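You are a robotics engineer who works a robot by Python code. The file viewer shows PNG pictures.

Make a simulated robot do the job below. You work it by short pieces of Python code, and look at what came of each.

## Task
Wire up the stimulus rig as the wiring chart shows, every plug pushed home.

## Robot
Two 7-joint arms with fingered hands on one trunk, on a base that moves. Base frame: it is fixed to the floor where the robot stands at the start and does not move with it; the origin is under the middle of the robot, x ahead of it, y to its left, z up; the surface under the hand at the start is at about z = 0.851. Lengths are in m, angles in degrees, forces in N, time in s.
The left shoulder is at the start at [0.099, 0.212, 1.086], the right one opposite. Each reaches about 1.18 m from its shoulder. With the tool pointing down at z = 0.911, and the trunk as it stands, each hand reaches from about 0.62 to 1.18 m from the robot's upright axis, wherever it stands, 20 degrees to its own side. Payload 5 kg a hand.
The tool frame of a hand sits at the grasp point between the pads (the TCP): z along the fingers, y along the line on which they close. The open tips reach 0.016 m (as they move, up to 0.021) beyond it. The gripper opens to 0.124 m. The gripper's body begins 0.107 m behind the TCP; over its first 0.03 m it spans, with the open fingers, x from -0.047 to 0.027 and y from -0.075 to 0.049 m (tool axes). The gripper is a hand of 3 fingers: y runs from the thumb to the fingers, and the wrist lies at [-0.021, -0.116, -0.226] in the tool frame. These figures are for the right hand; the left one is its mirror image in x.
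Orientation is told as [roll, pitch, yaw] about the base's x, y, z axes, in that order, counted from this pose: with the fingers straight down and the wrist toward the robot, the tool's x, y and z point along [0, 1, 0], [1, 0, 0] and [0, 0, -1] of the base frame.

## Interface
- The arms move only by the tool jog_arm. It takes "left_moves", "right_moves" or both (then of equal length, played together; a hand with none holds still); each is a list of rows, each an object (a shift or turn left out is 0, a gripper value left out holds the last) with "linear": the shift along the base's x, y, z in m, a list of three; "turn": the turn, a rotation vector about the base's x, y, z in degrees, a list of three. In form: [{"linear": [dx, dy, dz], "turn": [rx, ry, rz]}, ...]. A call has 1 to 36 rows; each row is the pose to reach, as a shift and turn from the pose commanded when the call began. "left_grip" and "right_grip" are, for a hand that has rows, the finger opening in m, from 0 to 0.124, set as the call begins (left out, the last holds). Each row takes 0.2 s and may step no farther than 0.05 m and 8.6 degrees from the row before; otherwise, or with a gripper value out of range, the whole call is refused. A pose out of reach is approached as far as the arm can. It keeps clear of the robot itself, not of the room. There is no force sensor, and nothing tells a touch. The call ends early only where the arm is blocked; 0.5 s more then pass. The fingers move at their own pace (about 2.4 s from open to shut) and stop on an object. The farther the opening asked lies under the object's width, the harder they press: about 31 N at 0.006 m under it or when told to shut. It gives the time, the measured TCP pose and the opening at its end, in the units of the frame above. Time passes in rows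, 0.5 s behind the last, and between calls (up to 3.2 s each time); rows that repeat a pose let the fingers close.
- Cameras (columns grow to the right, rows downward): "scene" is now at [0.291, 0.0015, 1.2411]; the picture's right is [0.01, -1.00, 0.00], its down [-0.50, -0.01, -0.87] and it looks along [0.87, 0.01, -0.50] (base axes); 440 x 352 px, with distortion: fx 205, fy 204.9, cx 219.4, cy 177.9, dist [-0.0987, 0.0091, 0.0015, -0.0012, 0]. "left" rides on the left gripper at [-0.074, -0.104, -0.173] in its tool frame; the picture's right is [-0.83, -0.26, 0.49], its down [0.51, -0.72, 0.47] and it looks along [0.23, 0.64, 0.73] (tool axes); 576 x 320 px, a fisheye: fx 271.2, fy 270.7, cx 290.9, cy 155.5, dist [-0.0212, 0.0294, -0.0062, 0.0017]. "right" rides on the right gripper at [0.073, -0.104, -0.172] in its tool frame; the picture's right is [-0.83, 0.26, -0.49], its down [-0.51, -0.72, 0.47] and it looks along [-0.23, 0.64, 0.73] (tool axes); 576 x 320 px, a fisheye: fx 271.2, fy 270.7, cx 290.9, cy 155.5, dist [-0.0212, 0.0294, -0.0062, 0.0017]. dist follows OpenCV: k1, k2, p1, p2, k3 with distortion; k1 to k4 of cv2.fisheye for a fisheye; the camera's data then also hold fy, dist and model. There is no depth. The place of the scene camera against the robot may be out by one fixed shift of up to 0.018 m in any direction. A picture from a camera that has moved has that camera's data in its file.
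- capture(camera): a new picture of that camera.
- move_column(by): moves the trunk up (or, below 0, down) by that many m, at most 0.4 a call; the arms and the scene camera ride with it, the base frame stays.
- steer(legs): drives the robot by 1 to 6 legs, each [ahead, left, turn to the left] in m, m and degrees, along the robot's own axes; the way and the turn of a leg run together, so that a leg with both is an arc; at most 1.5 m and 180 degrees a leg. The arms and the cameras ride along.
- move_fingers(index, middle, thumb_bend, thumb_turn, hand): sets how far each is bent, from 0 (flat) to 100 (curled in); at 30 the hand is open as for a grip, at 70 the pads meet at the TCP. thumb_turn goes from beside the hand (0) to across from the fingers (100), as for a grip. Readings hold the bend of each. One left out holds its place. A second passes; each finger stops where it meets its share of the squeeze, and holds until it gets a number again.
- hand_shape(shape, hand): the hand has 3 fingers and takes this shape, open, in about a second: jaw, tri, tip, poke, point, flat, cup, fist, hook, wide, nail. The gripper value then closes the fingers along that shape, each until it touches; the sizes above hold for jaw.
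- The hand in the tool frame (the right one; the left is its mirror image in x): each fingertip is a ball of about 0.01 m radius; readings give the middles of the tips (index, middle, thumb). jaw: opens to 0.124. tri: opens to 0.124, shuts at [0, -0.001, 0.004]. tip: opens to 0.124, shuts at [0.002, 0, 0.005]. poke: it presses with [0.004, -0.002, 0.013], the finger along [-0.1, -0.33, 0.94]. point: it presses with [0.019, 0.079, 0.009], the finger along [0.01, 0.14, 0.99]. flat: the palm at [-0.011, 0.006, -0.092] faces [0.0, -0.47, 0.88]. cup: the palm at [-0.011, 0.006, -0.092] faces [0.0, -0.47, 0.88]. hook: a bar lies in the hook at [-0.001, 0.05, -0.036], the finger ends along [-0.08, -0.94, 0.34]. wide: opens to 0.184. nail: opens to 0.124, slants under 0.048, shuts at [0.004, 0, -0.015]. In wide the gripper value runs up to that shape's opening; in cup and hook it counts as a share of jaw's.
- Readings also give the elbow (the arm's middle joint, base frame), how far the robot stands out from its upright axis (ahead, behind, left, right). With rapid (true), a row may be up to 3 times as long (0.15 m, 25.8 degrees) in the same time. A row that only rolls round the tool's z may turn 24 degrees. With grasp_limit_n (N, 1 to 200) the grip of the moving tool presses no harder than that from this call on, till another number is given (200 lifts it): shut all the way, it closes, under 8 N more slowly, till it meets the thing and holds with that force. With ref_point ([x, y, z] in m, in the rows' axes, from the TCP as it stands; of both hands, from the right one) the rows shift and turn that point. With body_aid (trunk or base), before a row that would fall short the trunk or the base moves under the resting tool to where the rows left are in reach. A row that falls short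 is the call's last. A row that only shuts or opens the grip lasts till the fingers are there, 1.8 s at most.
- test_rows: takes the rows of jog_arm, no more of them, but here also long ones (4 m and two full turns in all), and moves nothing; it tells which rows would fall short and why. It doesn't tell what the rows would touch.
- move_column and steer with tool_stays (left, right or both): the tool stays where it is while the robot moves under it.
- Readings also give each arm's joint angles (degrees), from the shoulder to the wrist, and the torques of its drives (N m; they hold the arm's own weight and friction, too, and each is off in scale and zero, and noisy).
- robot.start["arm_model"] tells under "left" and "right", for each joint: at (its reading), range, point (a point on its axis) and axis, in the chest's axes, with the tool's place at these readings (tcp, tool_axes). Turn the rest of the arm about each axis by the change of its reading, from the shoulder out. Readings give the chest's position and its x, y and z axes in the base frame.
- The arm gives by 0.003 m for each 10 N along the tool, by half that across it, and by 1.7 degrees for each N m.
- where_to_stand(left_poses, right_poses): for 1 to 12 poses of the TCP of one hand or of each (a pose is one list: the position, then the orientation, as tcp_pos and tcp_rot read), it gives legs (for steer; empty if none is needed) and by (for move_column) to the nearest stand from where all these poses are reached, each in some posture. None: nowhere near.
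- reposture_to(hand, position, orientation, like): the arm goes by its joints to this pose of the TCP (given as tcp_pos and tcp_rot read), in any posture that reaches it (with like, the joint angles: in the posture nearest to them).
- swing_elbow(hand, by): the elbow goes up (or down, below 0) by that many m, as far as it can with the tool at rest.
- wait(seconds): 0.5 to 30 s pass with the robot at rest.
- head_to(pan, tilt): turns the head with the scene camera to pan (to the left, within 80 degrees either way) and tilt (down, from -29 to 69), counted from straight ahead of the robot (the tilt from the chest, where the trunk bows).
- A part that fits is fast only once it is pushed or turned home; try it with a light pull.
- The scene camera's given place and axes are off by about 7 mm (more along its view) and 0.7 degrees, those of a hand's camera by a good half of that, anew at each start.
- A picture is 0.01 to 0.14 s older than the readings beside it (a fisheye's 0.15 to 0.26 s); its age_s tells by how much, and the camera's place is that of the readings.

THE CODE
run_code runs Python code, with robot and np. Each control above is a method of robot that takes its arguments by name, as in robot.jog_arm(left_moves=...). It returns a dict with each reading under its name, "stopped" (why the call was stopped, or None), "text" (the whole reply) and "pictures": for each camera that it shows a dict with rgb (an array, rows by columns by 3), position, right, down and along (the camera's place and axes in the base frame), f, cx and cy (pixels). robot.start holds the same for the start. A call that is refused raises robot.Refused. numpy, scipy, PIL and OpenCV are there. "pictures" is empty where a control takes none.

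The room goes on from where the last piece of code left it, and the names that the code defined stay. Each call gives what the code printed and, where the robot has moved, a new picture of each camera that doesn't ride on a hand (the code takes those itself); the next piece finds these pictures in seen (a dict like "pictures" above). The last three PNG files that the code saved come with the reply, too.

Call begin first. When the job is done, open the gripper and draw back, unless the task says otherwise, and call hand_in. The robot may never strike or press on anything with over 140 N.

Request:
begin()

```text
The code runs in /workdir/runs/start0.
clock: 0.0
left_tcp_pos: [0.5591, 0.3565, 1.1563]
left_tcp_rot: [0.0, 0.0, 0.0]
left_grip_width: 0.1237
left_shape: jaw
left_bend: [30.0, 30.0, 30.0, 97.0]
left_fingertips: [[-0.0095, 0.0704, 0.0029], [0.0166, 0.0706, 0.005], [0.0011, -0.0725, 0.0017]]
left_joint angles: [107.6, 65.3, -20.1, 126.0, 82.6, -115.2, 46.0]
left_joint torques: [20.53, 10.73, 10.13, -5.5, -0.54, 0.93, 0.06]
left_elbow: [0.3093, 0.6409, 1.051]
right_tcp_pos: [0.804, -0.1574, 1.2005]
right_tcp_rot: [-0.1, 0.0, 0.0]
right_grip_width: 0.1234
right_shape: jaw
right_bend: [30.0, 30.0, 30.0, 97.0]
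right_fingertips: [[0.0085, 0.0713, 0.0035], [-0.0159, 0.0714, 0.0044], [0.0008, -0.0719, 0.002]]
right_joint angles: [123.5, 29.2, -40.1, 93.9, 54.2, -115.2, 41.0]
right_joint torques: [46.87, -0.3, 11.72, 4.41, -0.74, 1.38, 0.13]
right_elbow: [0.5317, -0.4233, 1.0962]
trunk travel left (down, up): [-0.275, 0.288]
robot x, y, heading: [-0.0003, 0.0024, -0.0]
stands out: [0.9, 0.297, 0.737, 0.521]
chest position: [0.0829, -0.0, 1.0983]
chest axes: [[0.8074, 0.0, -0.59], [0.0, 1.0, 0.0], [0.59, 0.0, 0.8074]]
head pan, tilt: [0.7, 29.9]
at 0 s; pictures: scene
```

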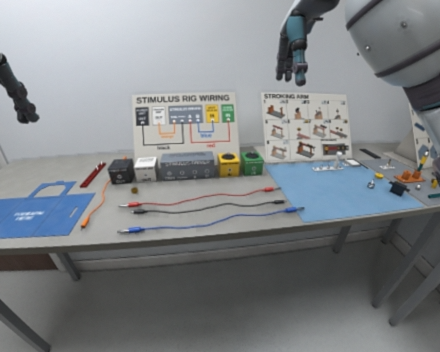

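```python
import numpy as np, cv2, json
from PIL import Image
print(robot.start.keys())
print(robot.start['arm_model'])
def save(p,name,scale=1):
    im=Image.fromarray(p['rgb'])
    if scale!=1: im=im.resize((int(im.width*scale),int(im.height*scale)),Image.LANCZOS)
    im.save(name)
for c in ['scene','left','right']:
    r=robot.capture(camera=c)
    p=r['pictures'][c]
    print(c,{k:v for k,v in p.items() if k!='rgb'})
    save(p,c+'.png',3 if c=='scene' else 2)
print(r['text'])
```

```text
dict_keys(['stopped', 'text', 'clock', 'left_tcp_pos', 'left_tcp_rot', 'left_grip_width', 'left_shape', 'left_bend', 'left_fingertips', 'left_joint angles', 'left_joint torques', 'left_elbow', 'right_tcp_pos', 'right_tcp_rot', 'right_grip_width', 'right_shape', 'right_bend', 'right_fingertips', 'right_joint angles', 'right_joint torques', 'right_elbow', 'trunk travel left (down, up)', 'robot x, y, heading', 'stands out', 'chest position', 'chest axes', 'head pan, tilt', 'pictures', 'arm_model'])
{'left': {'at': [107.62, 65.28, -20.07, 126.01, 82.57, -115.17, 45.96], 'range': [[-66.0, 170.0], [-23.0, 147.0], [-147.0, 147.0], [2.0, 144.0], [-164.0, 164.0], [-115.0, 115.0], [-172.0, 172.0]], 'point': [[0.02, 0.1279, 0.0], [0.02, 0.2117, 0.0], [0.0772, 0.3421, 0.0182], [0.2111, 0.6411, 0.0961], [0.1913, 0.5726, 0.2233], [0.124, 0.3774, 0.4413], [0.1766, 0.3774, 0.4253]], 'axis': [[0.0, -1.0, 0.0], [-0.3028, 0.0, 0.9531], [-0.3985, -0.9084, -0.1266], [0.9171, -0.3928, -0.0687], [0.2241, 0.6501, -0.726], [-0.2084, -0.6958, -0.6874], [-0.9569, -0.0001, 0.2903]], 'slides': [False, False, False, False, False, False, False], 'tcp': [0.3505, 0.3561, 0.3274], 'tool_axes': [[-0.0004, 1.0, -0.0008], [0.8077, 0.0008, 0.5896], [0.5896, -0.0004, -0.8077]]}, 'right': {'at': [123.51, 29.24, -40.12, 93.94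, 54.23, -115.17, 41.04], 'range': [[-66.0, 170.0], [-23.0, 147.0], [-147.0, 147.0], [2.0, 144.0], [-164.0, 164.0], [-115.0, 115.0], [-172.0, 172.0]], 'point': [[0.02, -0.128, 0.0], [0.02, -0.2117, 0.0], [0.1244, -0.2818, 0.0691], [0.3623, -0.4252, 0.2596], [0.3584, -0.3573, 0.3886], [0.2955, -0.1788, 0.6217], [0.3482, -0.1788, 0.6058]], 'axis': [[0.0, -1.0, 0.0], [0.5521, 0.0, -0.8338], [0.7276, -0.4884, 0.4818], [-0.6672, -0.6673, 0.331], [-0.2095, 0.5945, 0.7763], [0.19, -0.754, 0.6287], [0.9572, -0.0001, -0.2894]], 'slides': [False, False, False, False, False, False, False], 'tcp': [0.5221, -0.1575, 0.508], 'tool_axes': [[0.0, 1.0, -0.0003], [0.8072, 0.0001, 0.5903], [0.5903, -0.0002, -0.8072]]}}
scene {'position': array([0.291 , 0.0015, 1.2411]), 'right': array([ 0.0127, -0.9999,  0.    ]), 'down': array([-0.4981, -0.0063, -0.8671]), 'along': array([ 0.867 ,  0.011 , -0.4981]), 'f': 205.0, 'cx': 219.4, 'cy': 177.9, 'fy': 204.9, 'dist': array([-0.0987,  0.0091,  0.0015, -0.0012,  0.    ]), 'model': 'radial', 'age_s': 0.033}
left {'position': array([0.4543, 0.2812, 1.3298]), 'right': array([-0.2614, -0.8306, -0.4916]), 'down': array([-0.7233,  0.5059, -0.4701]), 'along': array([ 0.6392,  0.2327, -0.733 ]), 'f': 271.2, 'cx': 290.9, 'cy': 155.5, 'fy': 270.7, 'dist': array([-0.0212,  0.0294, -0.0062,  0.0017]), 'model': 'fisheye', 'age_s': 0.224}
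right {'position': array([ 0.6997, -0.0843,  1.3711]), 'right': array([ 0.2626, -0.8298,  0.4924]), 'down': array([-0.722 , -0.5075, -0.4702]), 'along': array([ 0.64  , -0.232 , -0.7325]), 'f': 271.2, 'cx': 290.9, 'cy': 155.5, 'fy': 270.7, 'dist': array([-0.0212,  0.0294, -0.0062,  0.0017]), 'model': 'fisheye', 'age_s': 0.243}
taken
at 0 s; pictures: scene.png, left.png, right.png
```

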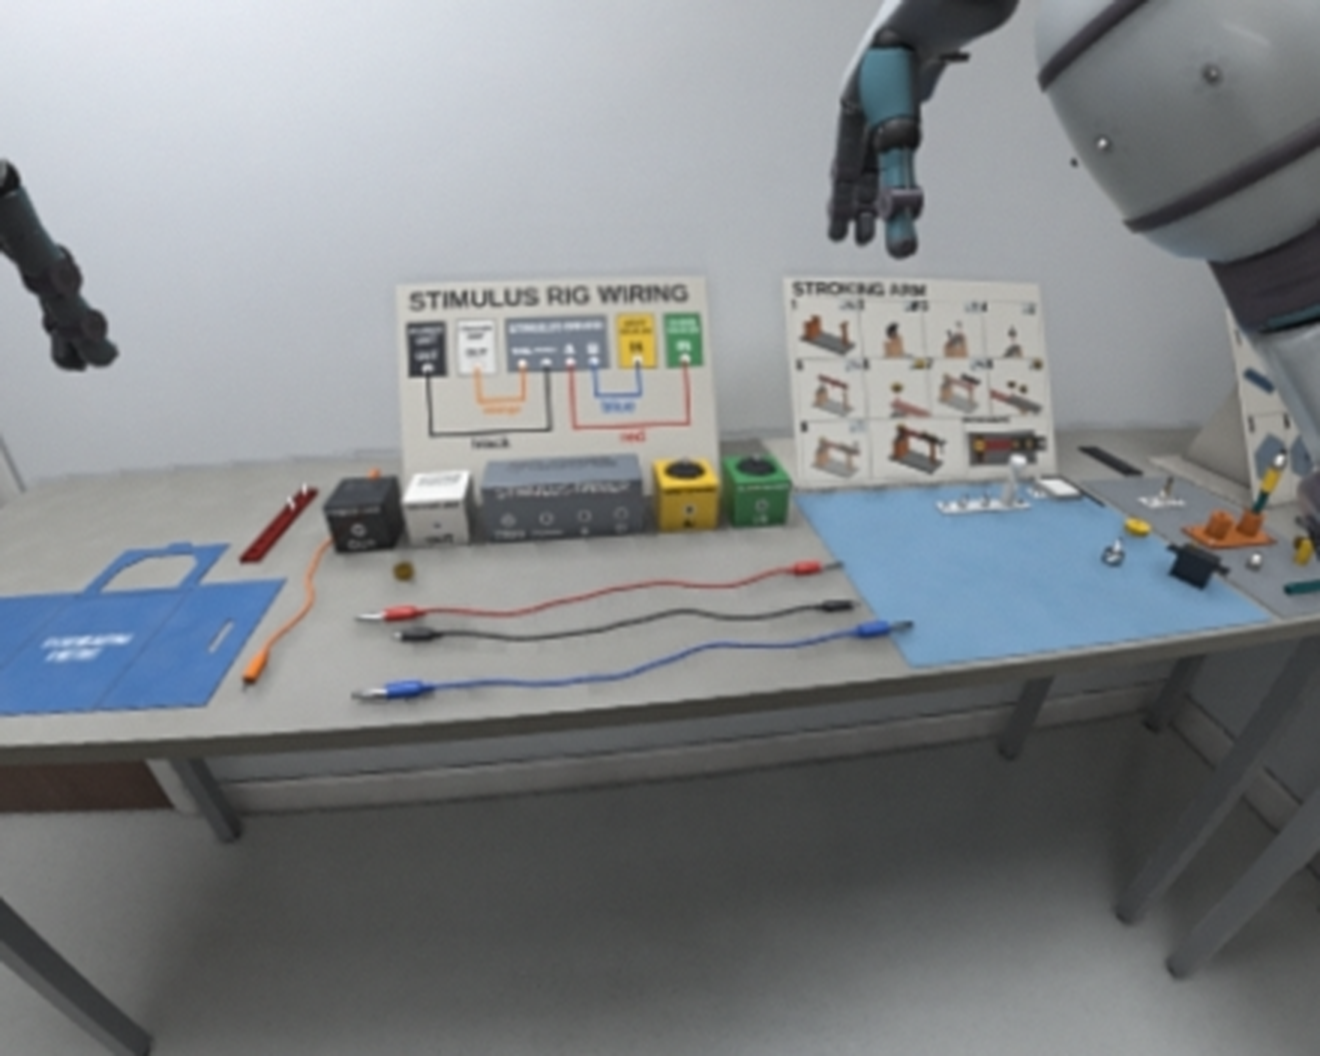

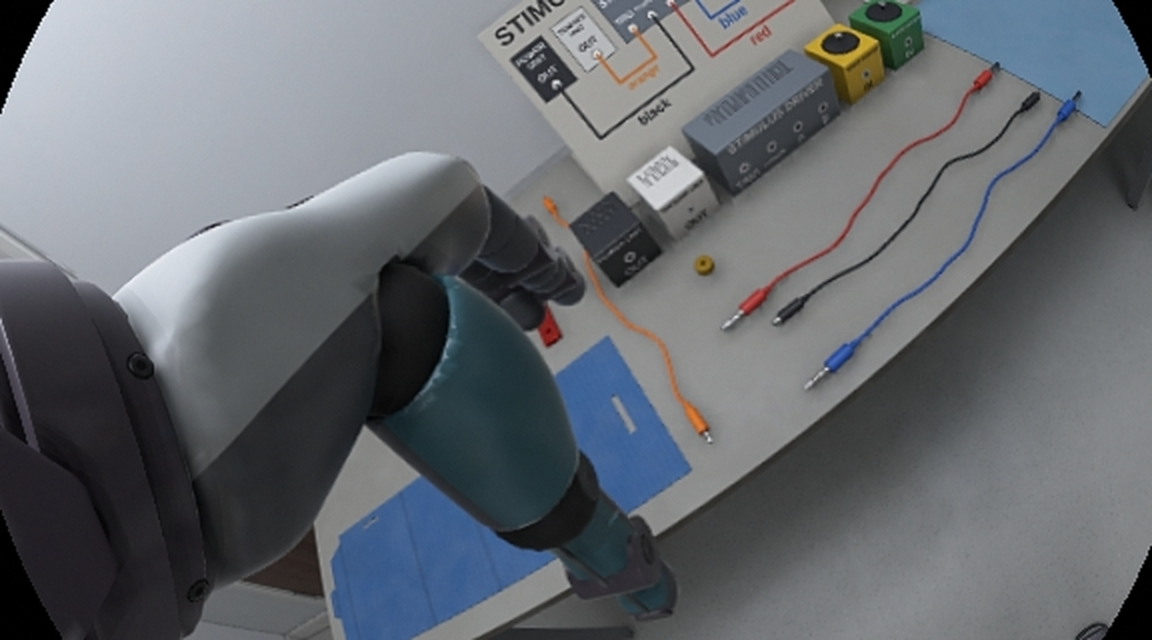

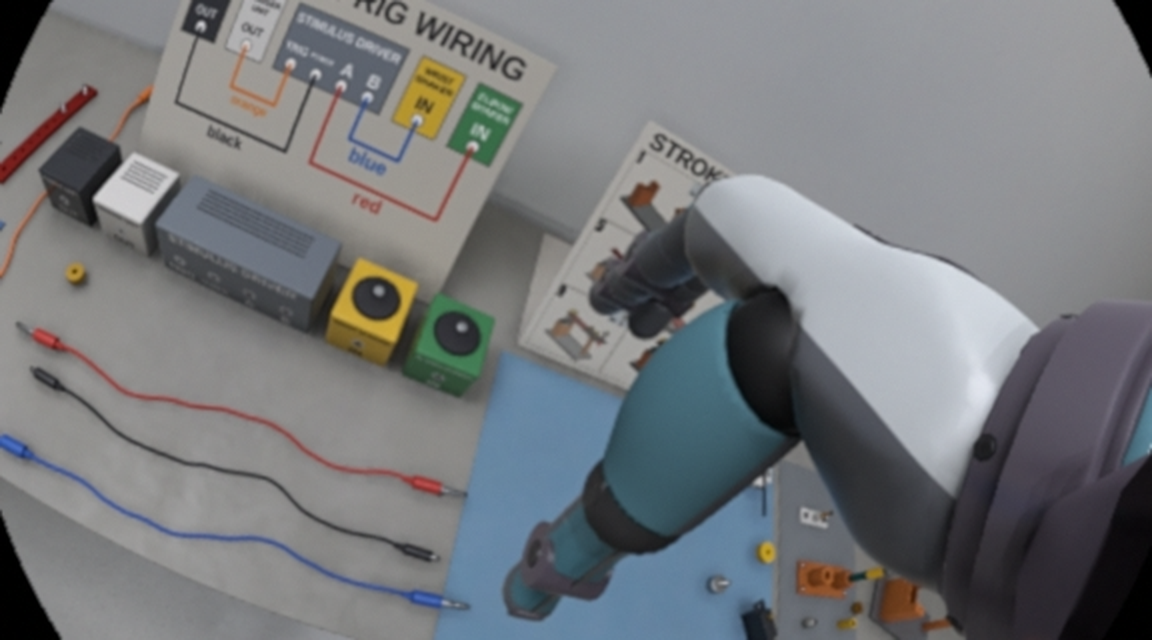

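```python
from scipy.spatial.transform import Rotation as Rot
from PIL import ImageDraw
np.set_printoptions(precision=4,suppress=True,linewidth=150)
def Kof(p): return np.array([[p['f'],0,p['cx']],[0,p.get('fy',p['f']),p['cy']],[0,0,1.]])
def Rof(p): return np.stack([p['right'],p['down'],p['along']],1)
def ray(p,uv):
    uv=np.array(uv,float).reshape(-1,1,2)
    if p['model']=='fisheye':
        n=cv2.fisheye.undistortPoints(uv,Kof(p),np.array(p['dist']).reshape(4,1))
    else:
        n=cv2.undistortPointsIter(uv,Kof(p),np.array(p['dist']),None,None,(cv2.TERM_CRITERIA_COUNT|cv2.TERM_CRITERIA_EPS,100,1e-9))
    n=n.reshape(-1,2); d=np.c_[n,np.ones(len(n))]@Rof(p).T
    d/=np.linalg.norm(d,axis=1,keepdims=True)
    return d[0] if len(d)==1 else d
def proj(p,X):
    X=np.array(X,float).reshape(-1,3)
    c=(X-p['position'])@Rof(p)
    if p['model']=='fisheye':
        r=np.hypot(c[:,0],c[:,1]); th=np.arctan2(r,c[:,2]); k=p['dist']
        td=th*(1+k[0]*th**2+k[1]*th**4+k[2]*th**6+k[3]*th**8)
        s=td/np.maximum(r,1e-12)
        uv=np.c_[p['f']*c[:,0]*s+p['cx'],p['fy']*c[:,1]*s+p['cy']]
    else:
        uv,_=cv2.projectPoints(c.reshape(-1,1,3),np.zeros(3),np.zeros(3),Kof(p),np.array(p['dist'])); uv=uv.reshape(-1,2)
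    return uv[0] if len(uv)==1 else uv
def onz(p,uv,z):
    d=ray(p,uv); return p['position']+d*((z-p['position'][2])/d[...,2])[...,None] if d.ndim>1 else p['position']+d*(z-p['position'][2])/d[2]
def tri(obs):
    A=np.zeros((3,3));b=np.zeros(3)
    for p,uv in obs:
        d=ray(p,uv);M=np.eye(3)-np.outer(d,d);A+=M;b+=M@p['position']
    X=np.linalg.solve(A,b)
    return X,[np.round(proj(p,X)-uv,1) for p,uv in obs]
def cap(c): return robot.capture(camera=c)['pictures'][c]
S0=cap('scene');L0=cap('left');R0=cap('right')
def up(uv,s): return (np.array(uv,float)+0.5)/s-0.5
for n,uv in dict(redL=(400,613),redR=(805,568),blkL=(420,635),blkR=(835,606),bluL=(405,689),bluR=(872,629),orN=(257,668),orF=(375,473),edgeL=(0,745),edgeM=(660,702),edgeR=(1200,628),pwr_bl=(335,553),grn_br=(787,524),drv_bl=(484,543),drv_br=(645,535),knob=(403,572)).items():
    print(n,onz(S0,up(uv,3),0.856))
print(tri([(S0,up((805,568),3)),(L0,up((985,76),2)),(R0,up((427,485),2))]))
print(tri([(S0,up((400,613),3)),(L0,up((753,302),2)),(R0,up((45,339),2))]))
print(tri([(S0,up((403,572),3)),(L0,up((704,265),2)),(R0,up((76,272),2))]))
```

```text
redL [0.794  0.2786 0.856 ]
redR [ 0.8863 -0.1595  0.856 ]
blkL [0.7588 0.2446 0.856 ]
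blkR [ 0.8128 -0.1774  0.856 ]
bluL [0.6834 0.2322 0.856 ]
bluR [ 0.7741 -0.2062  0.856 ]
orN [0.7043 0.3867 0.856 ]
orF [1.1504 0.4571 0.856 ]
edgeL [0.5917 0.574  0.856 ]
edgeM [0.6735 0.0056 0.856 ]
edgeR [ 0.7699 -0.5725  0.856 ]
pwr_bl [0.9118 0.4071 0.856 ]
grn_br [ 0.9915 -0.1562  0.856 ]
drv_bl [0.9381 0.2264 0.856 ]
drv_br [0.9603 0.0278 0.856 ]
knob [0.8714 0.3046 0.856 ]
(array([ 0.845 , -0.1524,  0.8773]), [array([1. , 1.4]), array([-1.3, -2.5]), array([-2.2,  0.1])])
(array([0.7585, 0.2543, 0.8703]), [array([2.5, 3.5]), array([-1.2, -4. ]), array([-4.6, -2.5])])
(array([0.8321, 0.2786, 0.8699]), [array([2.4, 3.1]), array([-1.3, -3.5]), array([-4.1, -2.3])])
at 0 s; pictures: none, as the robot has not moved
```

```python
RB=np.array([[0,1,0],[1,0,0],[0,0,-1.]]).T
def Rrpy(rpy): return Rot.from_euler('xyz',rpy,degrees=True).as_matrix()@RB
def rpyR(R): return Rot.from_matrix(R@RB.T).as_euler('xyz',degrees=True)
r=robot.capture(camera='left'); print(r.keys())
L=[[0.76,0.26,0.865,0,0,8],[0.89,0.05,0.88,0,0,-82],[0.86,0.35,0.88,0,0,-82],[0.67,0.22,0.865,0,0,8],[0.69,0.37,0.865,0,0,-90],[0.87,0.18,0.88,0,0,-82]]
R=[[0.85,-0.15,0.865,0,0,8],[0.92,-0.12,0.88,0,0,98],[0.88,0.18,0.88,0,0,98],[0.75,-0.2,0.865,0,0,8]]
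print(robot.where_to_stand(left_poses=L,right_poses=R)['text'])
print(robot.where_to_stand(left_poses=L+[[1.1,0.43,0.865,0,0,-82]],right_poses=R)['text'])
def rel(hand,pos,rpy,st):
    p0=np.array(st[hand+'_tcp_pos']);R0_=Rrpy(st[hand+'_tcp_rot'])
    return {'linear':list(map(float,np.array(pos)-p0)),'turn':list(map(float,Rot.from_matrix(Rrpy(rpy)@R0_.T).as_rotvec(degrees=True)))}
for P in L: print(P,robot.test_rows(left_moves=[rel('left',P[:3],P[3:],robot.start)])['text'])
for P in R: print(P,robot.test_rows(right_moves=[rel('right',P[:3],P[3:],robot.start)])['text'])
```

```text
dict_keys(['stopped', 'text', 'taken', 'pictures'])
legs: [[0.15, 0.075, 0.0], [0.0, 0.0, 15.0]]
by: 0.0
legs: [[0.225, 0.3, 0.0]]
by: 0.0
[0.76, 0.26, 0.865, 0, 0, 8] every row is in reach
left fingertips at the last pose, as now bent (base frame): [[0.831, 0.261, 0.86], [0.828, 0.285, 0.859], [0.689, 0.249, 0.862]]
[0.89, 0.05, 0.88, 0, 0, -82] every row is in reach
left fingertips at the last pose, as now bent (base frame): [[0.891, -0.022, 0.875], [0.916, -0.019, 0.874], [0.88, 0.121, 0.877]]
[0.86, 0.35, 0.88, 0, 0, -82] every row is in reach
left fingertips at the last pose, as now bent (base frame): [[0.861, 0.278, 0.875], [0.886, 0.281, 0.874], [0.85, 0.421, 0.877]]
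[0.67, 0.22, 0.865, 0, 0, 8] every row is in reach
left fingertips at the last pose, as now bent (base frame): [[0.741, 0.221, 0.86], [0.738, 0.245, 0.859], [0.599, 0.209, 0.862]]
[0.69, 0.37, 0.865, 0, 0, -90] every row is in reach
left fingertips at the last pose, as now bent (base frame): [[0.681, 0.299, 0.86], [0.706, 0.299, 0.859], [0.69, 0.442, 0.862]]
[0.87, 0.18, 0.88, 0, 0, -82] every row is in reach
left fingertips at the last pose, as now bent (base frame): [[0.871, 0.108, 0.875], [0.896, 0.111, 0.874], [0.86, 0.251, 0.877]]
[0.85, -0.15, 0.865, 0, 0, 8] every row is in reach
right fingertips at the last pose, as now bent (base frame): [[0.919, -0.131, 0.861], [0.924, -0.156, 0.86], [0.779, -0.16, 0.863]]
[0.92, -0.12, 0.88, 0, 0, 98] every row is in reach
right fingertips at the last pose, as now bent (base frame): [[0.901, -0.051, 0.876], [0.926, -0.047, 0.875], [0.93, -0.191, 0.878]]
[0.88, 0.18, 0.88, 0, 0, 98] every row is in reach
right fingertips at the last pose, as now bent (base frame): [[0.861, 0.249, 0.876], [0.886, 0.253, 0.875], [0.89, 0.109, 0.878]]
[0.75, -0.2, 0.865, 0, 0, 8] every row is in reach
right fingertips at the last pose, as now bent (base frame): [[0.819, -0.181, 0.861], [0.824, -0.206, 0.86], [0.679, -0.21, 0.863]]
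at 0 s; pictures: scene
```

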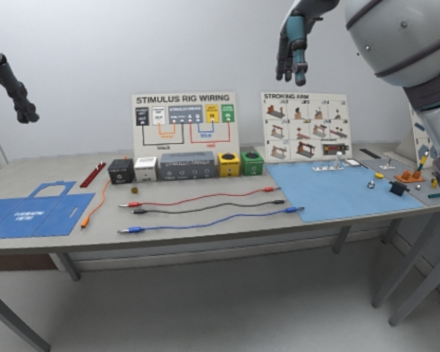

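```python
ST=dict(robot.start)
CMD={h:(np.array(ST[h+'_tcp_pos'],float),Rrpy(ST[h+'_tcp_rot'])) for h in ('left','right')}
def upd(r):
    global ST
    if 'left_tcp_pos' in r: ST=r
    if r.get('stopped'): print('STOPPED:',r['stopped'])
    return r
def pose(h): return np.array(ST[h+'_tcp_pos'],float),Rrpy(ST[h+'_tcp_rot'])
def sync(h): CMD[h]=pose(h)
def show(h):
    print(h,'pos',ST[h+'_tcp_pos'],'rot',ST[h+'_tcp_rot'],'w',ST[h+'_grip_width'],'q',ST[h+'_joint angles'],'t',ST['clock'])
def go(h,pos=None,rot=None,step=0.025,astep=6,grip=None,hold=1,quiet=False,**kw):
    p0,R0_=CMD[h]
    p1=p0 if pos is None else np.array(pos,float)
    R1=R0_ if rot is None else (np.array(rot) if np.ndim(rot)==2 else Rrpy(rot))
    rv=Rot.from_matrix(R1@R0_.T).as_rotvec(degrees=True); d=p1-p0
    n=max(1,int(np.ceil(max(np.linalg.norm(d)/step,np.linalg.norm(rv)/astep)-1e-9)))
    k=0
    while k<n:
        m=min(n-k,36-hold)
        rows=[{'linear':[float(x) for x in d*(i+1)/n],'turn':[float(x) for x in rv*(i+1)/n]} for i in range(m)]
        if k+m==n: rows+= [rows[-1]]*hold
        a={h+'_moves':rows}
        if grip is not None: a[h+'_grip']=float(grip)
        r=upd(robot.jog_arm(**a,**kw))
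        k+=m
        CMD[h]=(p0+d*k/n,Rot.from_rotvec(rv*k/n,degrees=True).as_matrix()@R0_)
        if r.get('stopped'):
            print(r['text']); sync(h); break
    if not quiet:
        show(h)
        pm,Rm=pose(h); print('   err mm',np.round((pm-p1)*1000,1),'deg',np.round(Rot.from_matrix(Rm@R1.T).as_rotvec(degrees=True),2))
    return r
PICS={}
def snap(c,name=None,scale=2,fn=None):
    p=cap(c)
    if c!='scene':
        p['tcp'],p['Rt']=pose(c); p['hand']=c
    p['st']={k:v for k,v in ST.items() if k not in('pictures','text')}
    if name: PICS[name]=p
    if scale: save(p,(fn or name or c)+'.png',scale)
    return p
r=go('left',[0.70,0.33,1.00],[0,0,0])
print(r['text'])
robot.wait(seconds=0.5)
snap('left','L1')
```

```text
left pos [0.6972, 0.3321, 0.9996] rot [0.0, 0.1, 0.0] w 0.1237 q [101.4, 65.1, -40.6, 120.3, 66.3, -92.7, 44.0] t 2.4
   err mm [-2.8  2.1 -0.4] deg [0.  0.1 0. ]
clock: 2.4
left_tcp_pos: [0.6972, 0.3321, 0.9996]
left_tcp_rot: [0.0, 0.1, 0.0]
left_grip_width: 0.1237
left_shape: jaw
left_bend: [30.0, 30.0, 30.0, 97.0]
left_fingertips: [[-0.0095, 0.0704, 0.0029], [0.0166, 0.0706, 0.005], [0.0011, -0.0725, 0.0017]]
left_joint angles: [101.4, 65.1, -40.6, 120.3, 66.3, -92.7, 44.0]
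left_joint torques: [24.79, 13.31, 15.19, -1.2, -0.62, 1.02, 0.12]
left_elbow: [0.3131, 0.635, 1.0161]
right_tcp_pos: [0.8038, -0.1575, 1.2007]
right_tcp_rot: [-0.1, 0.0, 0.0]
right_grip_width: 0.1236
right_shape: jaw
right_bend: [30.0, 30.0, 30.0, 97.0]
right_fingertips: [[0.0085, 0.0713, 0.0035], [-0.0159, 0.0714, 0.0044], [0.0008, -0.0719, 0.002]]
right_joint angles: [123.7, 29.2, -40.1, 93.8, 54.3, -115.3, 41.0]
right_joint torques: [45.28, -1.54, 10.79, 3.25, -0.73, 1.06, 0.06]
right_elbow: [0.5325, -0.4241, 1.0931]
left joints allow a turn about the tool's z of: [210.0, -130.0]
trunk travel left (down, up): [-0.275, 0.288]
robot x, y, heading: [-0.0003, 0.0024, -0.0]
stands out: [0.899, 0.298, 0.73, 0.521]
chest position: [0.0824, -0.0002, 1.0973]
chest axes: [[0.8067, 0.0001, -0.591], [0.0, 1.0, 0.0], [0.591, 0.0, 0.8067]]
head pan, tilt: [0.7, 29.9]
at 3 s; pictures: scene, L1.png
```

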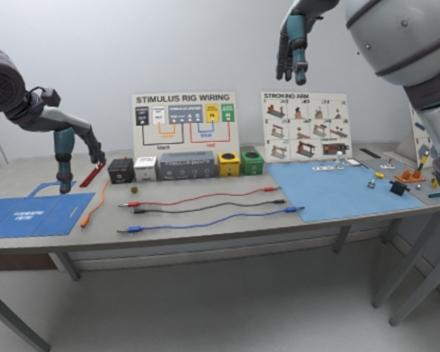

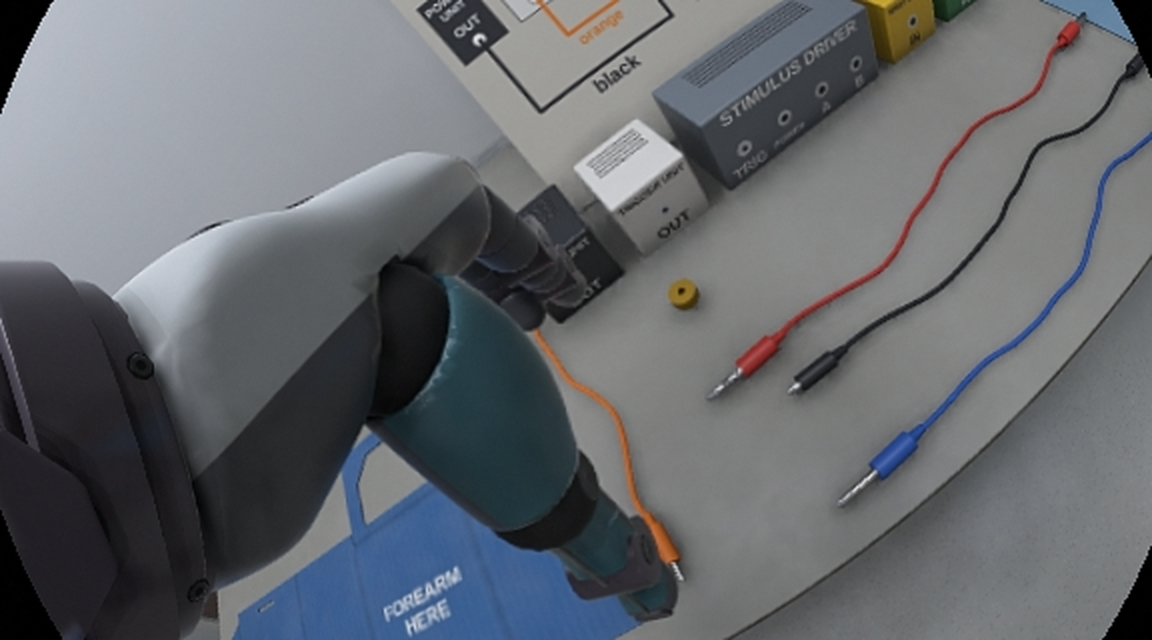

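```python
upd(robot.wait(seconds=0.5)); show('left')
snap('left','L1',scale=0)
def view(h,name,pos,rot,scale=2):
    go(h,pos,rot,quiet=True); upd(robot.wait(seconds=0.7)); show(h); return snap(h,name,scale=scale)
view('left','L2',[0.76,0.30,0.96],[0,0,-40])
view('left','L3',[0.78,0.24,0.95],[0,0,-82])
view('left','L4',[0.80,0.10,0.93],[0,0,-82])
```

```text
left pos [0.6962, 0.3308, 1.0005] rot [0.0, 0.0, 0.0] w 0.1237 q [101.4, 65.1, -40.6, 120.2, 66.2, -92.7, 44.0] t 3.4
left pos [0.76, 0.2993, 0.9582] rot [0.0, -0.1, -40.1] w 0.1237 q [98.7, 58.3, -40.9, 104.5, 82.8, -80.5, -1.8] t 6.1
left pos [0.7794, 0.2406, 0.9504] rot [0.0, -0.2, -82.0] w 0.1237 q [103.1, 45.6, -42.6, 89.0, 98.9, -92.6, -42.3] t 8.9
left pos [0.7964, 0.0991, 0.928] rot [-0.2, 0.0, -82.0] w 0.1237 q [105.2, 34.8, -48.5, 89.0, 92.5, -87.3, -34.0] t 11.4
at 11 s; pictures: scene, L2.png, L3.png, L4.png
```

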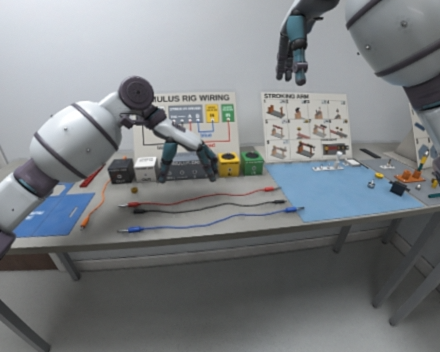

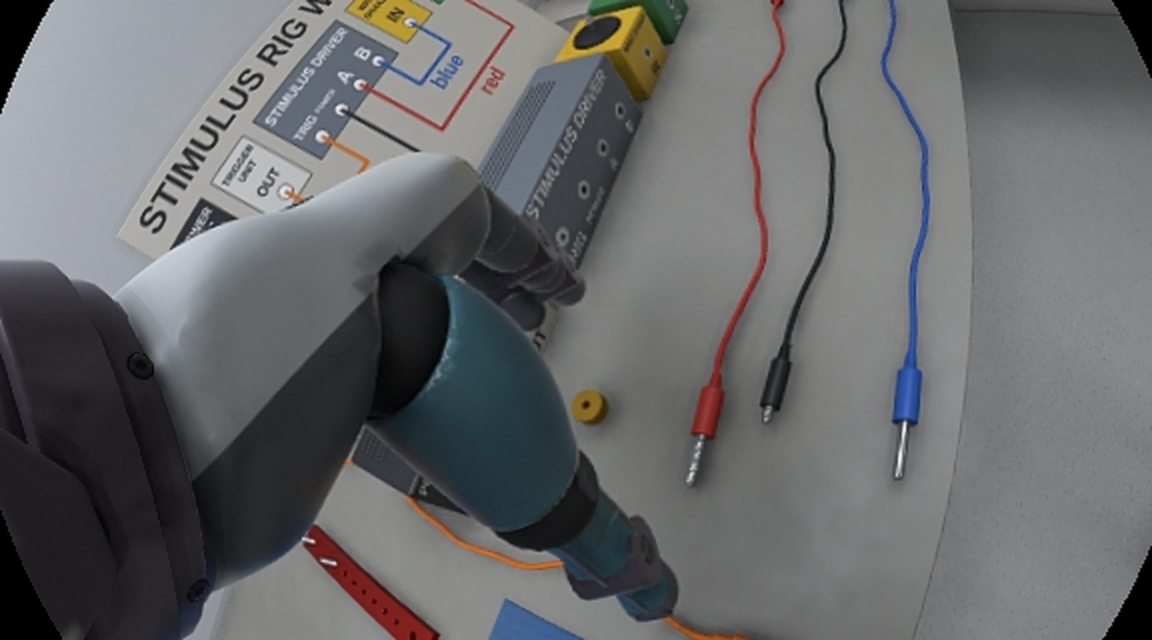

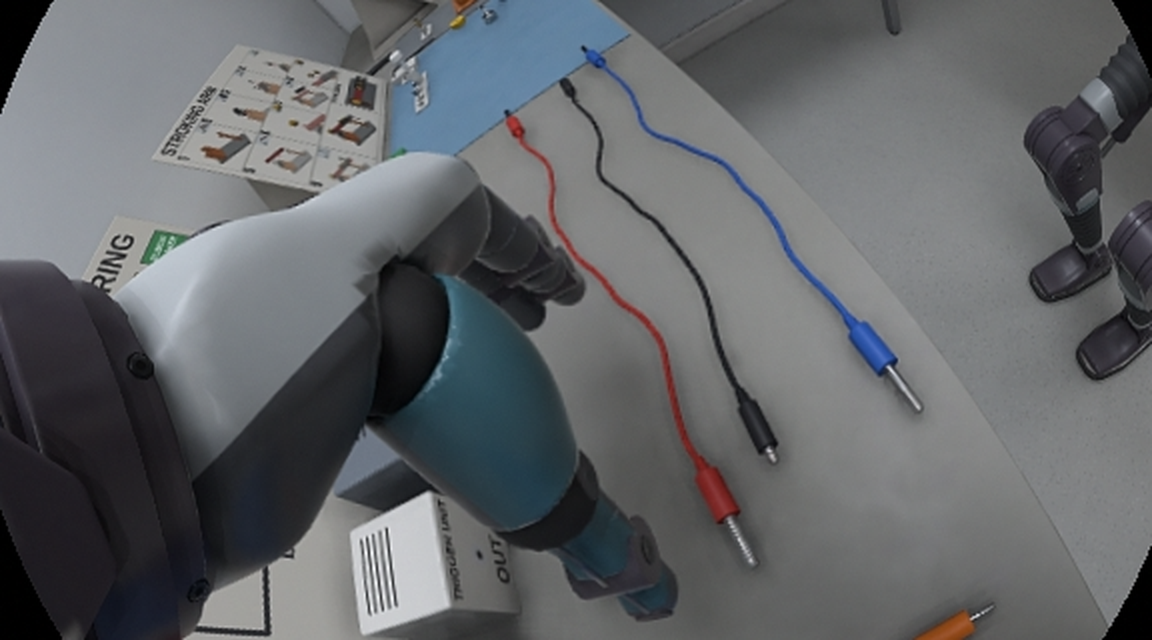

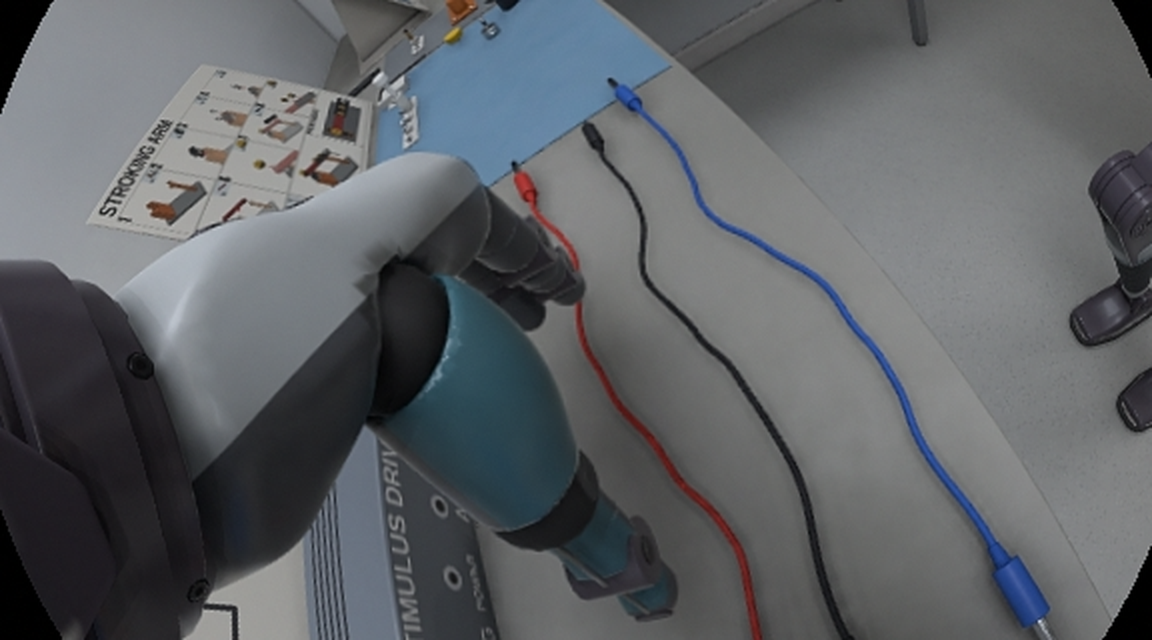

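```python
VL=[([0.78,0.20,0.96],[0,0,-20]),([0.78,0.10,0.97],[0,0,0]),([0.80,0.14,0.95],[0,-25,0]),([0.80,0.25,0.95],[15,-25,15]),([0.80,0.36,0.95],[-15,-25,10]),([0.76,0.42,0.96],[0,-15,25]),([0.80,0.46,0.97],[-10,-15,-15])]
for i,(p,ro) in enumerate(VL):
    view('left','Lc%d'%i,p,ro,scale=0)
def sheet(names,fn,cols=2,scale=1):
    ims=[PICS[n]['rgb'] for n in names]
    while len(ims)%cols: ims.append(np.zeros_like(ims[0]))
    im=np.vstack([np.hstack(ims[i:i+cols]) for i in range(0,len(ims),cols)])
    im=Image.fromarray(im); im.resize((int(im.width*scale),int(im.height*scale)),Image.LANCZOS).save(fn)
sheet(['Lc%d'%i for i in range(7)],'sheet.png')
```

```text
left pos [0.7808, 0.1983, 0.9611] rot [-0.3, 0.2, -20.1] w 0.1237 q [103.9, 48.5, -47.7, 109.3, 64.3, -86.3, 29.4] t 14.7
left pos [0.7799, 0.1007, 0.9699] rot [-0.1, -0.1, 0.0] w 0.1237 q [109.1, 36.3, -53.9, 110.7, 50.4, -101.0, 56.5] t 17.1
left pos [0.7998, 0.1369, 0.9502] rot [-0.3, -24.9, 0.1] w 0.1237 q [100.1, 46.0, -56.0, 122.9, 25.7, -83.8, 61.8] t 19.2
left pos [0.8001, 0.2493, 0.9476] rot [15.0, -25.0, 15.1] w 0.1237 q [104.2, 46.8, -61.1, 120.3, 16.6, -104.1, 61.4] t 21.5
left pos [0.802, 0.3587, 0.9513] rot [-15.1, -24.8, 10.1] w 0.1237 q [90.0, 72.9, -46.5, 118.5, 41.9, -53.4, 63.7] t 24.1
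left pos [0.7593, 0.4195, 0.9581] rot [-0.3, -15.0, 24.8] w 0.1237 q [97.7, 69.5, -48.6, 119.9, 40.3, -86.6, 65.2] t 26.4
left pos [0.7995, 0.4595, 0.9699] rot [-9.9, -14.9, -15.1] w 0.1237 q [95.7, 74.9, -44.7, 98.1, 89.9, -53.8, 5.4] t 29.4
at 29 s; pictures: scene, sheet.png
```

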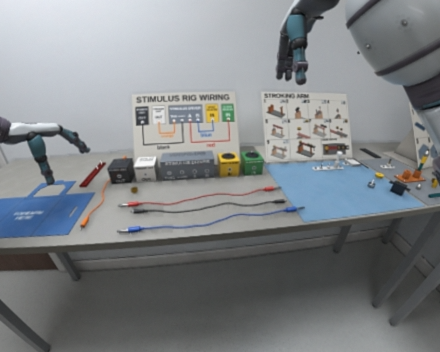

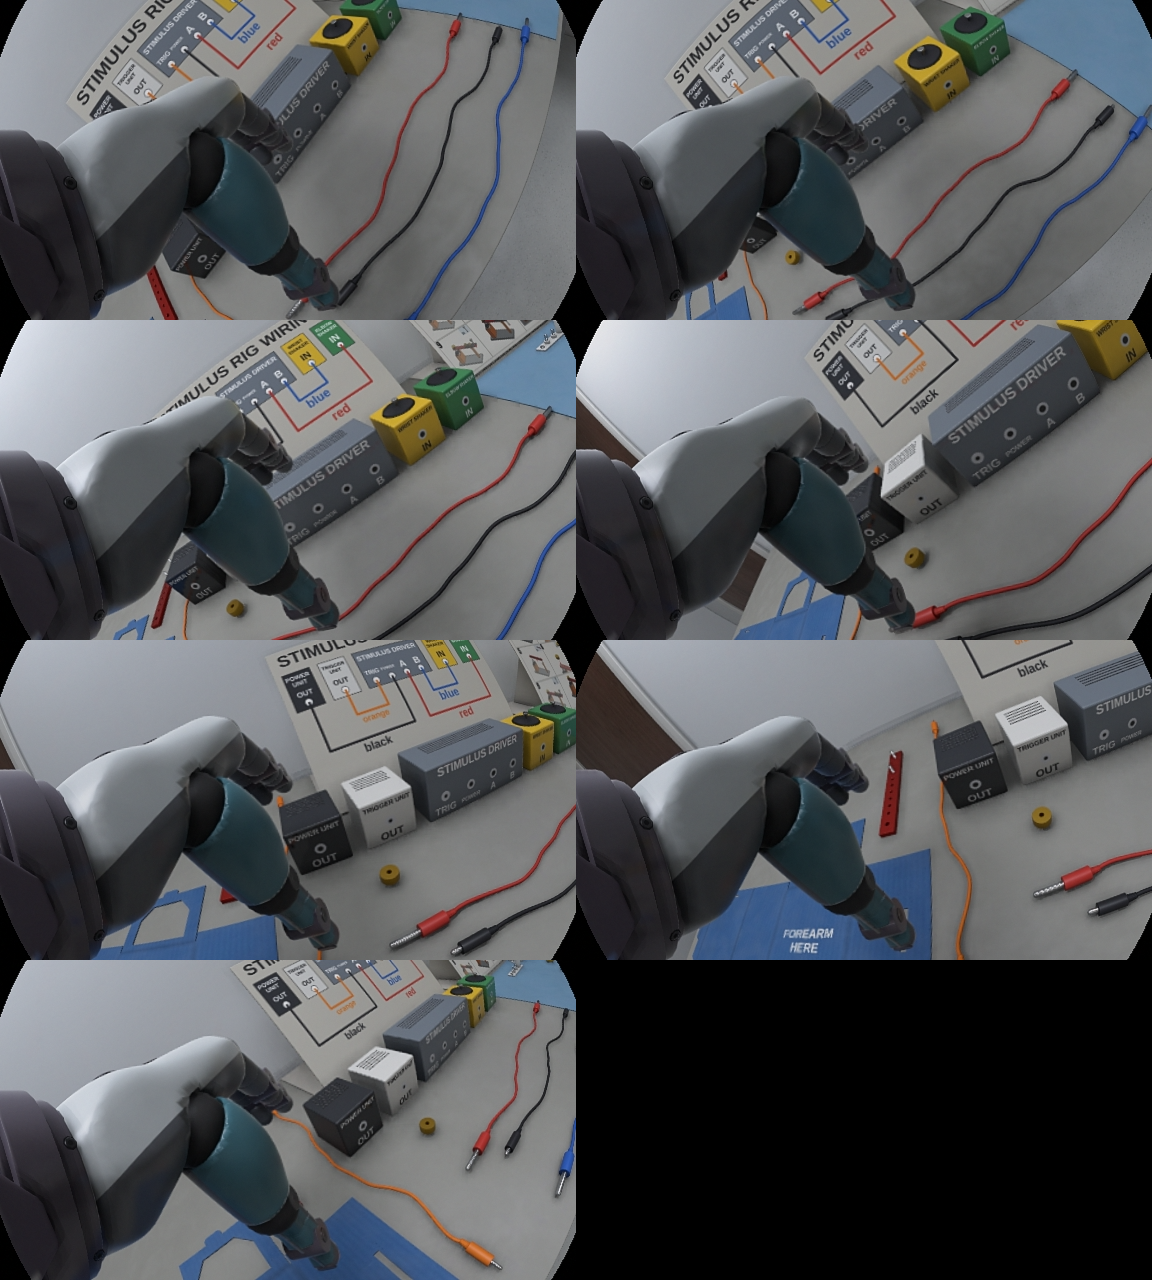

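```python
go('left',[0.72,0.48,1.02],[0,0,0])
sync('right')
VR=[([0.78,-0.20,1.00],[0,0,0]),([0.80,-0.17,0.96],[0,0,40]),([0.80,-0.08,0.95],[0,0,20]),([0.82,-0.12,0.95],[15,-25,0]),([0.82,-0.02,0.95],[-15,-25,-10]),([0.80,0.06,0.95],[0,-25,5]),([0.79,0.14,0.96],[0,-15,10]),([0.80,0.0,0.95],[0,0,70]),([0.74,-0.22,0.95],[0,0,5])]
for i,(p,ro) in enumerate(VR):
    view('right','Rc%d'%i,p,ro,scale=0)
sheet(['Rc%d'%i for i in range(9)],'sheet.png')
```

```text
left pos [0.7182, 0.4791, 1.0194] rot [-0.3, -0.1, 0.2] w 0.1237 q [105.2, 76.2, -44.9, 107.7, 75.0, -82.0, 27.7] t 30.9
   err mm [-1.8 -0.9 -0.6] deg [-0.3 -0.1  0.2]
right pos [0.7809, -0.2009, 0.9985] rot [-0.1, 0.0, 0.0] w 0.1236 q [113.2, 48.2, -55.7, 110.7, 58.8, -94.5, 51.3] t 34.1
right pos [0.8005, -0.1708, 0.9592] rot [0.3, -0.1, 40.1] w 0.1236 q [108.6, 47.2, -53.3, 101.9, 77.1, -78.4, 8.4] t 36.6
right pos [0.8, -0.0813, 0.9476] rot [0.2, -0.1, 20.0] w 0.1236 q [110.6, 38.7, -58.7, 106.3, 59.5, -85.0, 38.8] t 38.7
right pos [0.8183, -0.1214, 0.9497] rot [15.2, -24.9, 0.2] w 0.1237 q [96.1, 48.4, -52.1, 119.6, 32.3, -67.6, 64.7] t 41.1
right pos [0.82, -0.0201, 0.9503] rot [-15.0, -25.0, -10.1] w 0.1237 q [110.5, 22.4, -69.9, 109.0, 12.4, -111.6, 65.2] t 43.5
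right pos [0.7982, 0.0607, 0.9465] rot [0.2, -25.0, 4.9] w 0.1237 q [105.2, 24.9, -64.4, 115.3, 18.8, -91.2, 65.4] t 45.6
right pos [0.7903, 0.1417, 0.9569] rot [0.0, -15.0, 10.1] w 0.1237 q [109.2, 15.4, -63.5, 106.3, 29.6, -94.1, 61.2] t 47.8
right pos [0.8003, -0.0004, 0.9491] rot [0.0, -0.1, 70.0] w 0.1237 q [109.7, 29.2, -54.6, 91.6, 84.3, -80.8, -14.2] t 51.1
right pos [0.7397, -0.2189, 0.95] rot [0.2, 0.1, 5.0] w 0.1237 q [105.4, 53.7, -51.8, 117.8, 59.3, -90.5, 48.2] t 54.6
at 55 s; pictures: scene, sheet.png
```

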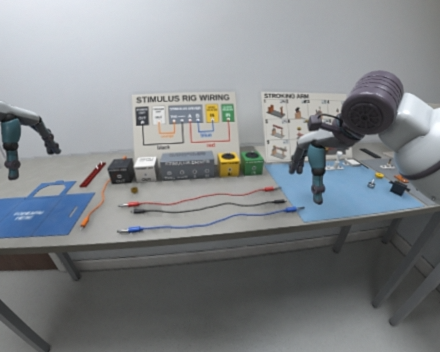

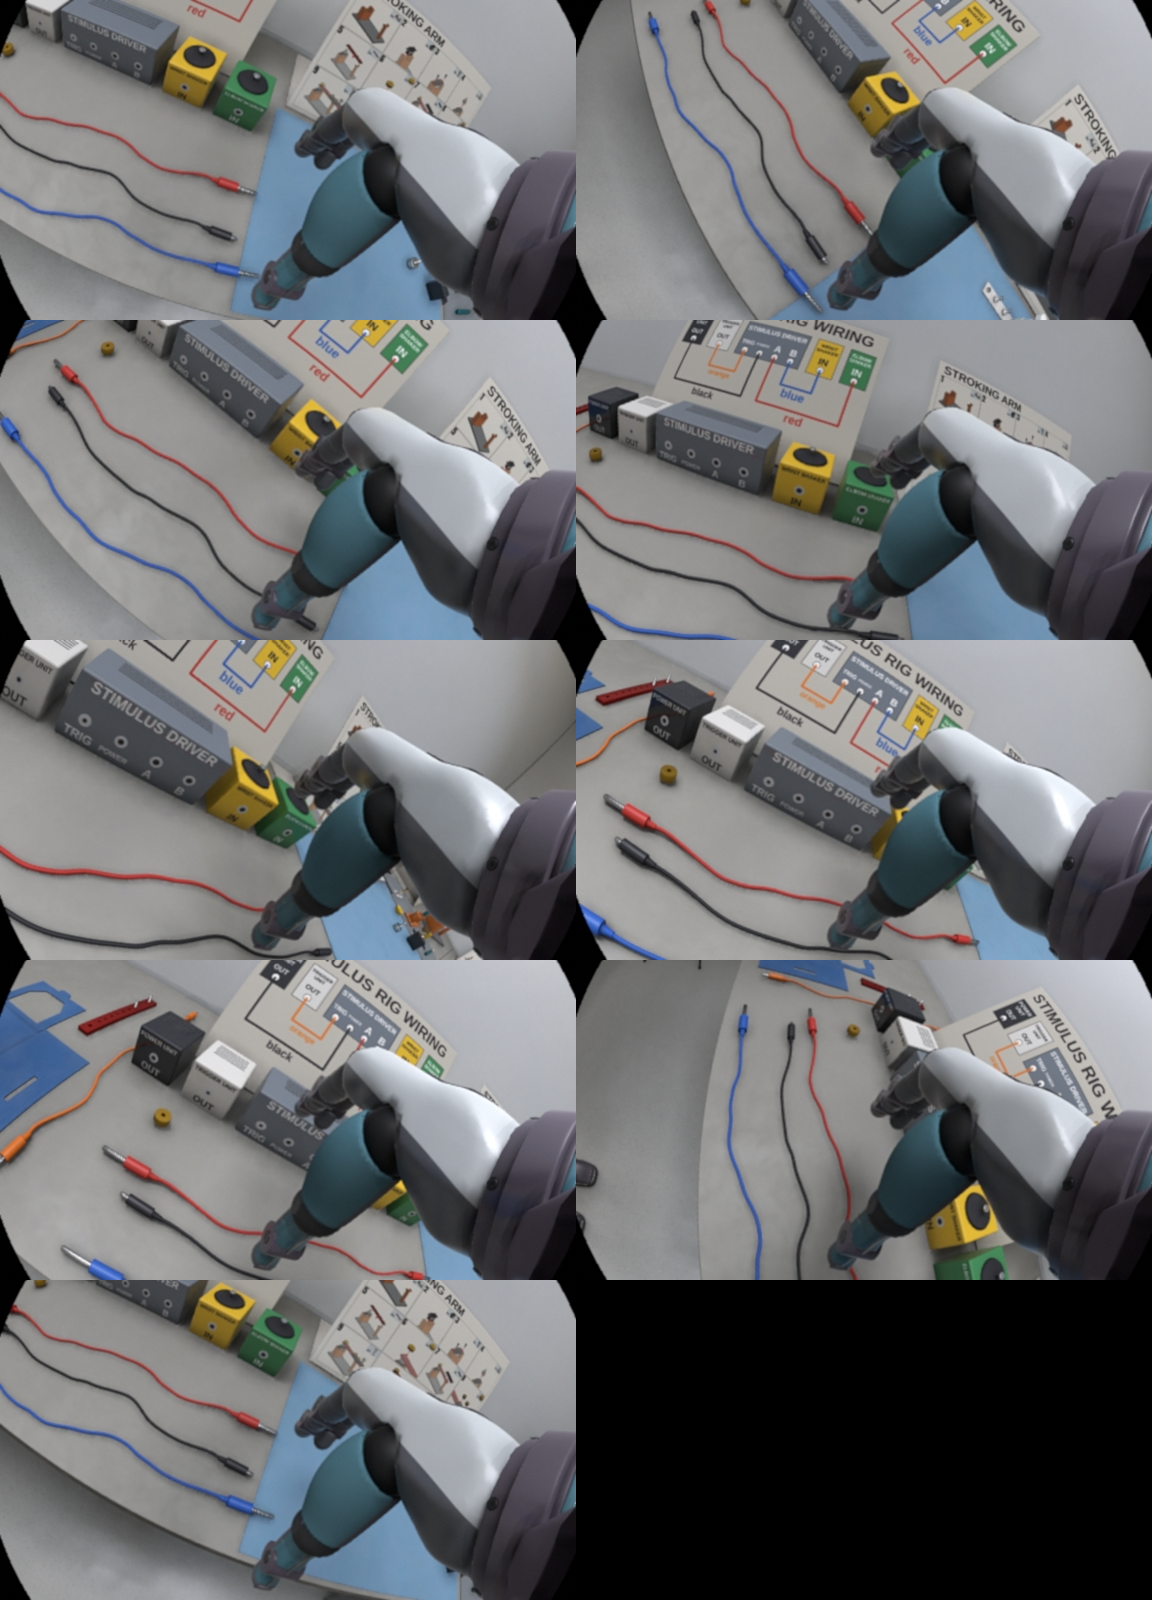

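```python
from scipy.optimize import least_squares
OBS={
'Lc0':dict(TRIG=(279,159),POWER=(298,133),A=(317,108),B=(336,84),YEL=(366,45),GRN=(391,19),PWR=(202,258)),
'Lc1':dict(POWER=(276,159),A=(304,142),B=(329,122),YEL=(371,85),GRN=(417,55),PWR=(178,240)),
'Lc2':dict(TRIG=(290,207),POWER=(317,188),A=(346,168),B=(374,149),YEL=(422,114),GRN=(465,81),PWR=(195,266)),
'Lc3':dict(TRIG=(401,138),POWER=(434,114),A=(466,89),B=(497,64),YEL=(549,20),WHT=(344,178)),
'Lc4':dict(PWR=(320,208),WHT=(390,180),TRIG=(445,155),POWER=(471,143),A=(493,133),B=(512,123),YEL=(543,106),GRN=(569,92)),
'Lc5':dict(PWR=(399,145),WHT=(469,118),TRIG=(528,95),POWER=(556,83)),
'Lc6':dict(PWR=(363,166),WHT=(404,126),TRIG=(431,98),POWER=(445,84),A=(457,72),B=(468,61)),
'L4':dict(A=(220,253),POWER=(226,289)),
'L3':dict(WHT=(239.5,277)),
'Rc0':dict(YEL=(184,87),GRN=(238,111),B=(138,68),A=(115,60)),
'Rc3':dict(PWR=(23,98),WHT=(55,111),TRIG=(92,125),POWER=(115,133),A=(140,142),B=(167,152),YEL=(223,171),GRN=(286,190)),
'Rc4':dict(WHT=(18,39),TRIG=(84,80),POWER=(121,101),A=(156,122),B=(189,141),YEL=(242,169),GRN=(287,192)),
'Rc5':dict(PWR=(88,80),WHT=(141,111),TRIG=(193,142),POWER=(222,158),A=(252,174),B=(280,189)),
'Rc6':dict(PWR=(153,97),WHT=(208,132),TRIG=(261,165),POWER=(288,181)),
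}
MOUNT={'left':np.zeros(6),'right':np.zeros(6)}
def corr(p,m=None,dv=None):
    if 'hand' not in p: return p
    if m is None: m=MOUNT[p['hand']]
    q=dict(p); R=Rof(p); U,_,Vt=np.linalg.svd(R); R=U@Vt
    pos=p['position']+R@m[:3]; R=R@Rot.from_rotvec(m[3:]).as_matrix()
    if dv is not None:
        dR=Rot.from_rotvec(dv[3:]).as_matrix()
        pos=p['tcp']+dR@(pos-p['tcp'])+dv[:3]; R=dR@R
    q['position']=pos;q['right'],q['down'],q['along']=R.T
    return q
def BA(OBS,sp=0.0003,sr=0.0008,spx=0.4,X0=None):
    names=sorted({k for v in OBS.values() for k in v}); 
    names=[n for n in names if sum(n in v for v in OBS.values())>=2]
    views=list(OBS)
    X=np.array([tri([(corr(PICS[v]),OBS[v][n]) for v in views if n in OBS[v]])[0] for n in names])
    idx={v:[names.index(n) for n in OBS[v] if n in names] for v in views}
    uv={v:np.array([OBS[v][n] for n in OBS[v] if n in names],float) for v in views}
    nv=len(views)
    def f(x,det=False):
        M={'left':x[:6],'right':x[6:12]}; D=x[12:12+6*nv].reshape(-1,6); P=x[12+6*nv:].reshape(-1,3)
        res=[];o={}
        for i,v in enumerate(views):
            if not idx[v]: continue
            e=(proj(corr(PICS[v],M[PICS[v]['hand']],D[i]),P[idx[v]]).reshape(-1,2)-uv[v]); o[v]=e; res.append(e.ravel()/spx)
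        if det: return o
        res+= [(D[:,:3]/sp).ravel(),(D[:,3:]/sr).ravel(),x[:3]/0.005,x[3:6]/0.01,x[6:9]/0.005,x[9:12]/0.01]
        return np.concatenate(res)
    x0=np.r_[MOUNT['left'],MOUNT['right'],np.zeros(6*nv),X.ravel()]
    s=least_squares(f,x0,loss='soft_l1',f_scale=2,x_scale=0.001,max_nfev=30)
    x=s.x; MOUNT['left']=x[:6].copy();MOUNT['right']=x[6:12].copy()
    D=x[12:12+6*nv].reshape(-1,6);P=x[12+6*nv:].reshape(-1,3)
    o=f(x,True)
    cov=np.linalg.inv(s.jac.T@s.jac); sd=np.sqrt(np.diag(cov))
    for h,k in (('left',0),('right',6)): print(h,MOUNT[h][:3]*1000,np.degrees(MOUNT[h][3:]),'sd',sd[k:k+3]*1000,np.degrees(sd[k+3:k+6]))
    for i,v in enumerate(views):
        if v in o: print(v,len(o[v]),'rms %.2f'%np.sqrt((o[v]**2).mean()),np.round(D[i,:3]*1000,2),np.round(np.degrees(D[i,3:]),2))
    return dict(zip(names,P)),dict(zip(views,D))
PT,DV=BA(OBS)
for k,v in PT.items(): print(k,v)
```

```text
left [-2.7444  0.2008 -3.3122] [-0.1691 -0.5462  0.0473] sd [0.7955 1.2039 0.7036] [0.141  0.1313 0.0846]
right [  3.9287  -3.0085 -10.2421] [ 0.2395 -0.4598  0.0238] sd [1.3031 1.2287 0.7409] [0.1756 0.1627 0.1102]
Lc0 7 rms 1.40 [ 0.    0.07 -0.13] [-0.02  0.    0.03]
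Lc1 6 rms 1.88 [0.06 0.57 2.28] [ 0.02 -0.04  0.03]
Lc2 7 rms 0.47 [ 0.22 -0.65 -0.35] [ 0.    0.01 -0.04]
Lc3 6 rms 0.28 [-0.02 -0.11 -0.06] [-0.01  0.   -0.  ]
Lc4 8 rms 0.51 [-0.22  0.37 -0.17] [ 0.03  0.01 -0.02]
Lc5 4 rms 0.22 [ 0.08 -0.03  0.21] [-0.01 -0.01 -0.  ]
Lc6 6 rms 0.92 [ 0.05 -0.1  -0.09] [0.03 0.01 0.01]
L4 2 rms 0.16 [-0.09 -0.06 -0.06] [-0.  0. -0.]
L3 1 rms 0.15 [-0.07  0.02 -0.06] [-0.  0.  0.]
Rc0 4 rms 1.43 [-0.15  0.46  0.14] [0.06 0.   0.02]
Rc3 8 rms 0.36 [ 0.46 -0.31  0.06] [-0.02 -0.02 -0.03]
Rc4 7 rms 0.29 [ 0.05 -0.22 -0.13] [-0.    0.01 -0.03]
Rc5 6 rms 0.66 [-0.16  0.39  0.2 ] [ 0.01 -0.01  0.03]
Rc6 4 rms 0.32 [-0.12 -0.33 -0.17] [-0.02  0.01 -0.01]
A [0.9209 0.0962 0.8825]
B [0.9267 0.0527 0.8827]
GRN [ 0.9545 -0.1164  0.8817]
POWER [0.9153 0.1402 0.8823]
PWR [0.8815 0.3542 0.8824]
TRIG [0.9086 0.1837 0.8817]
WHT [0.8953 0.2649 0.8826]
YEL [ 0.9401 -0.0281  0.8827]
at 55 s; pictures: none, as the robot has not moved
```

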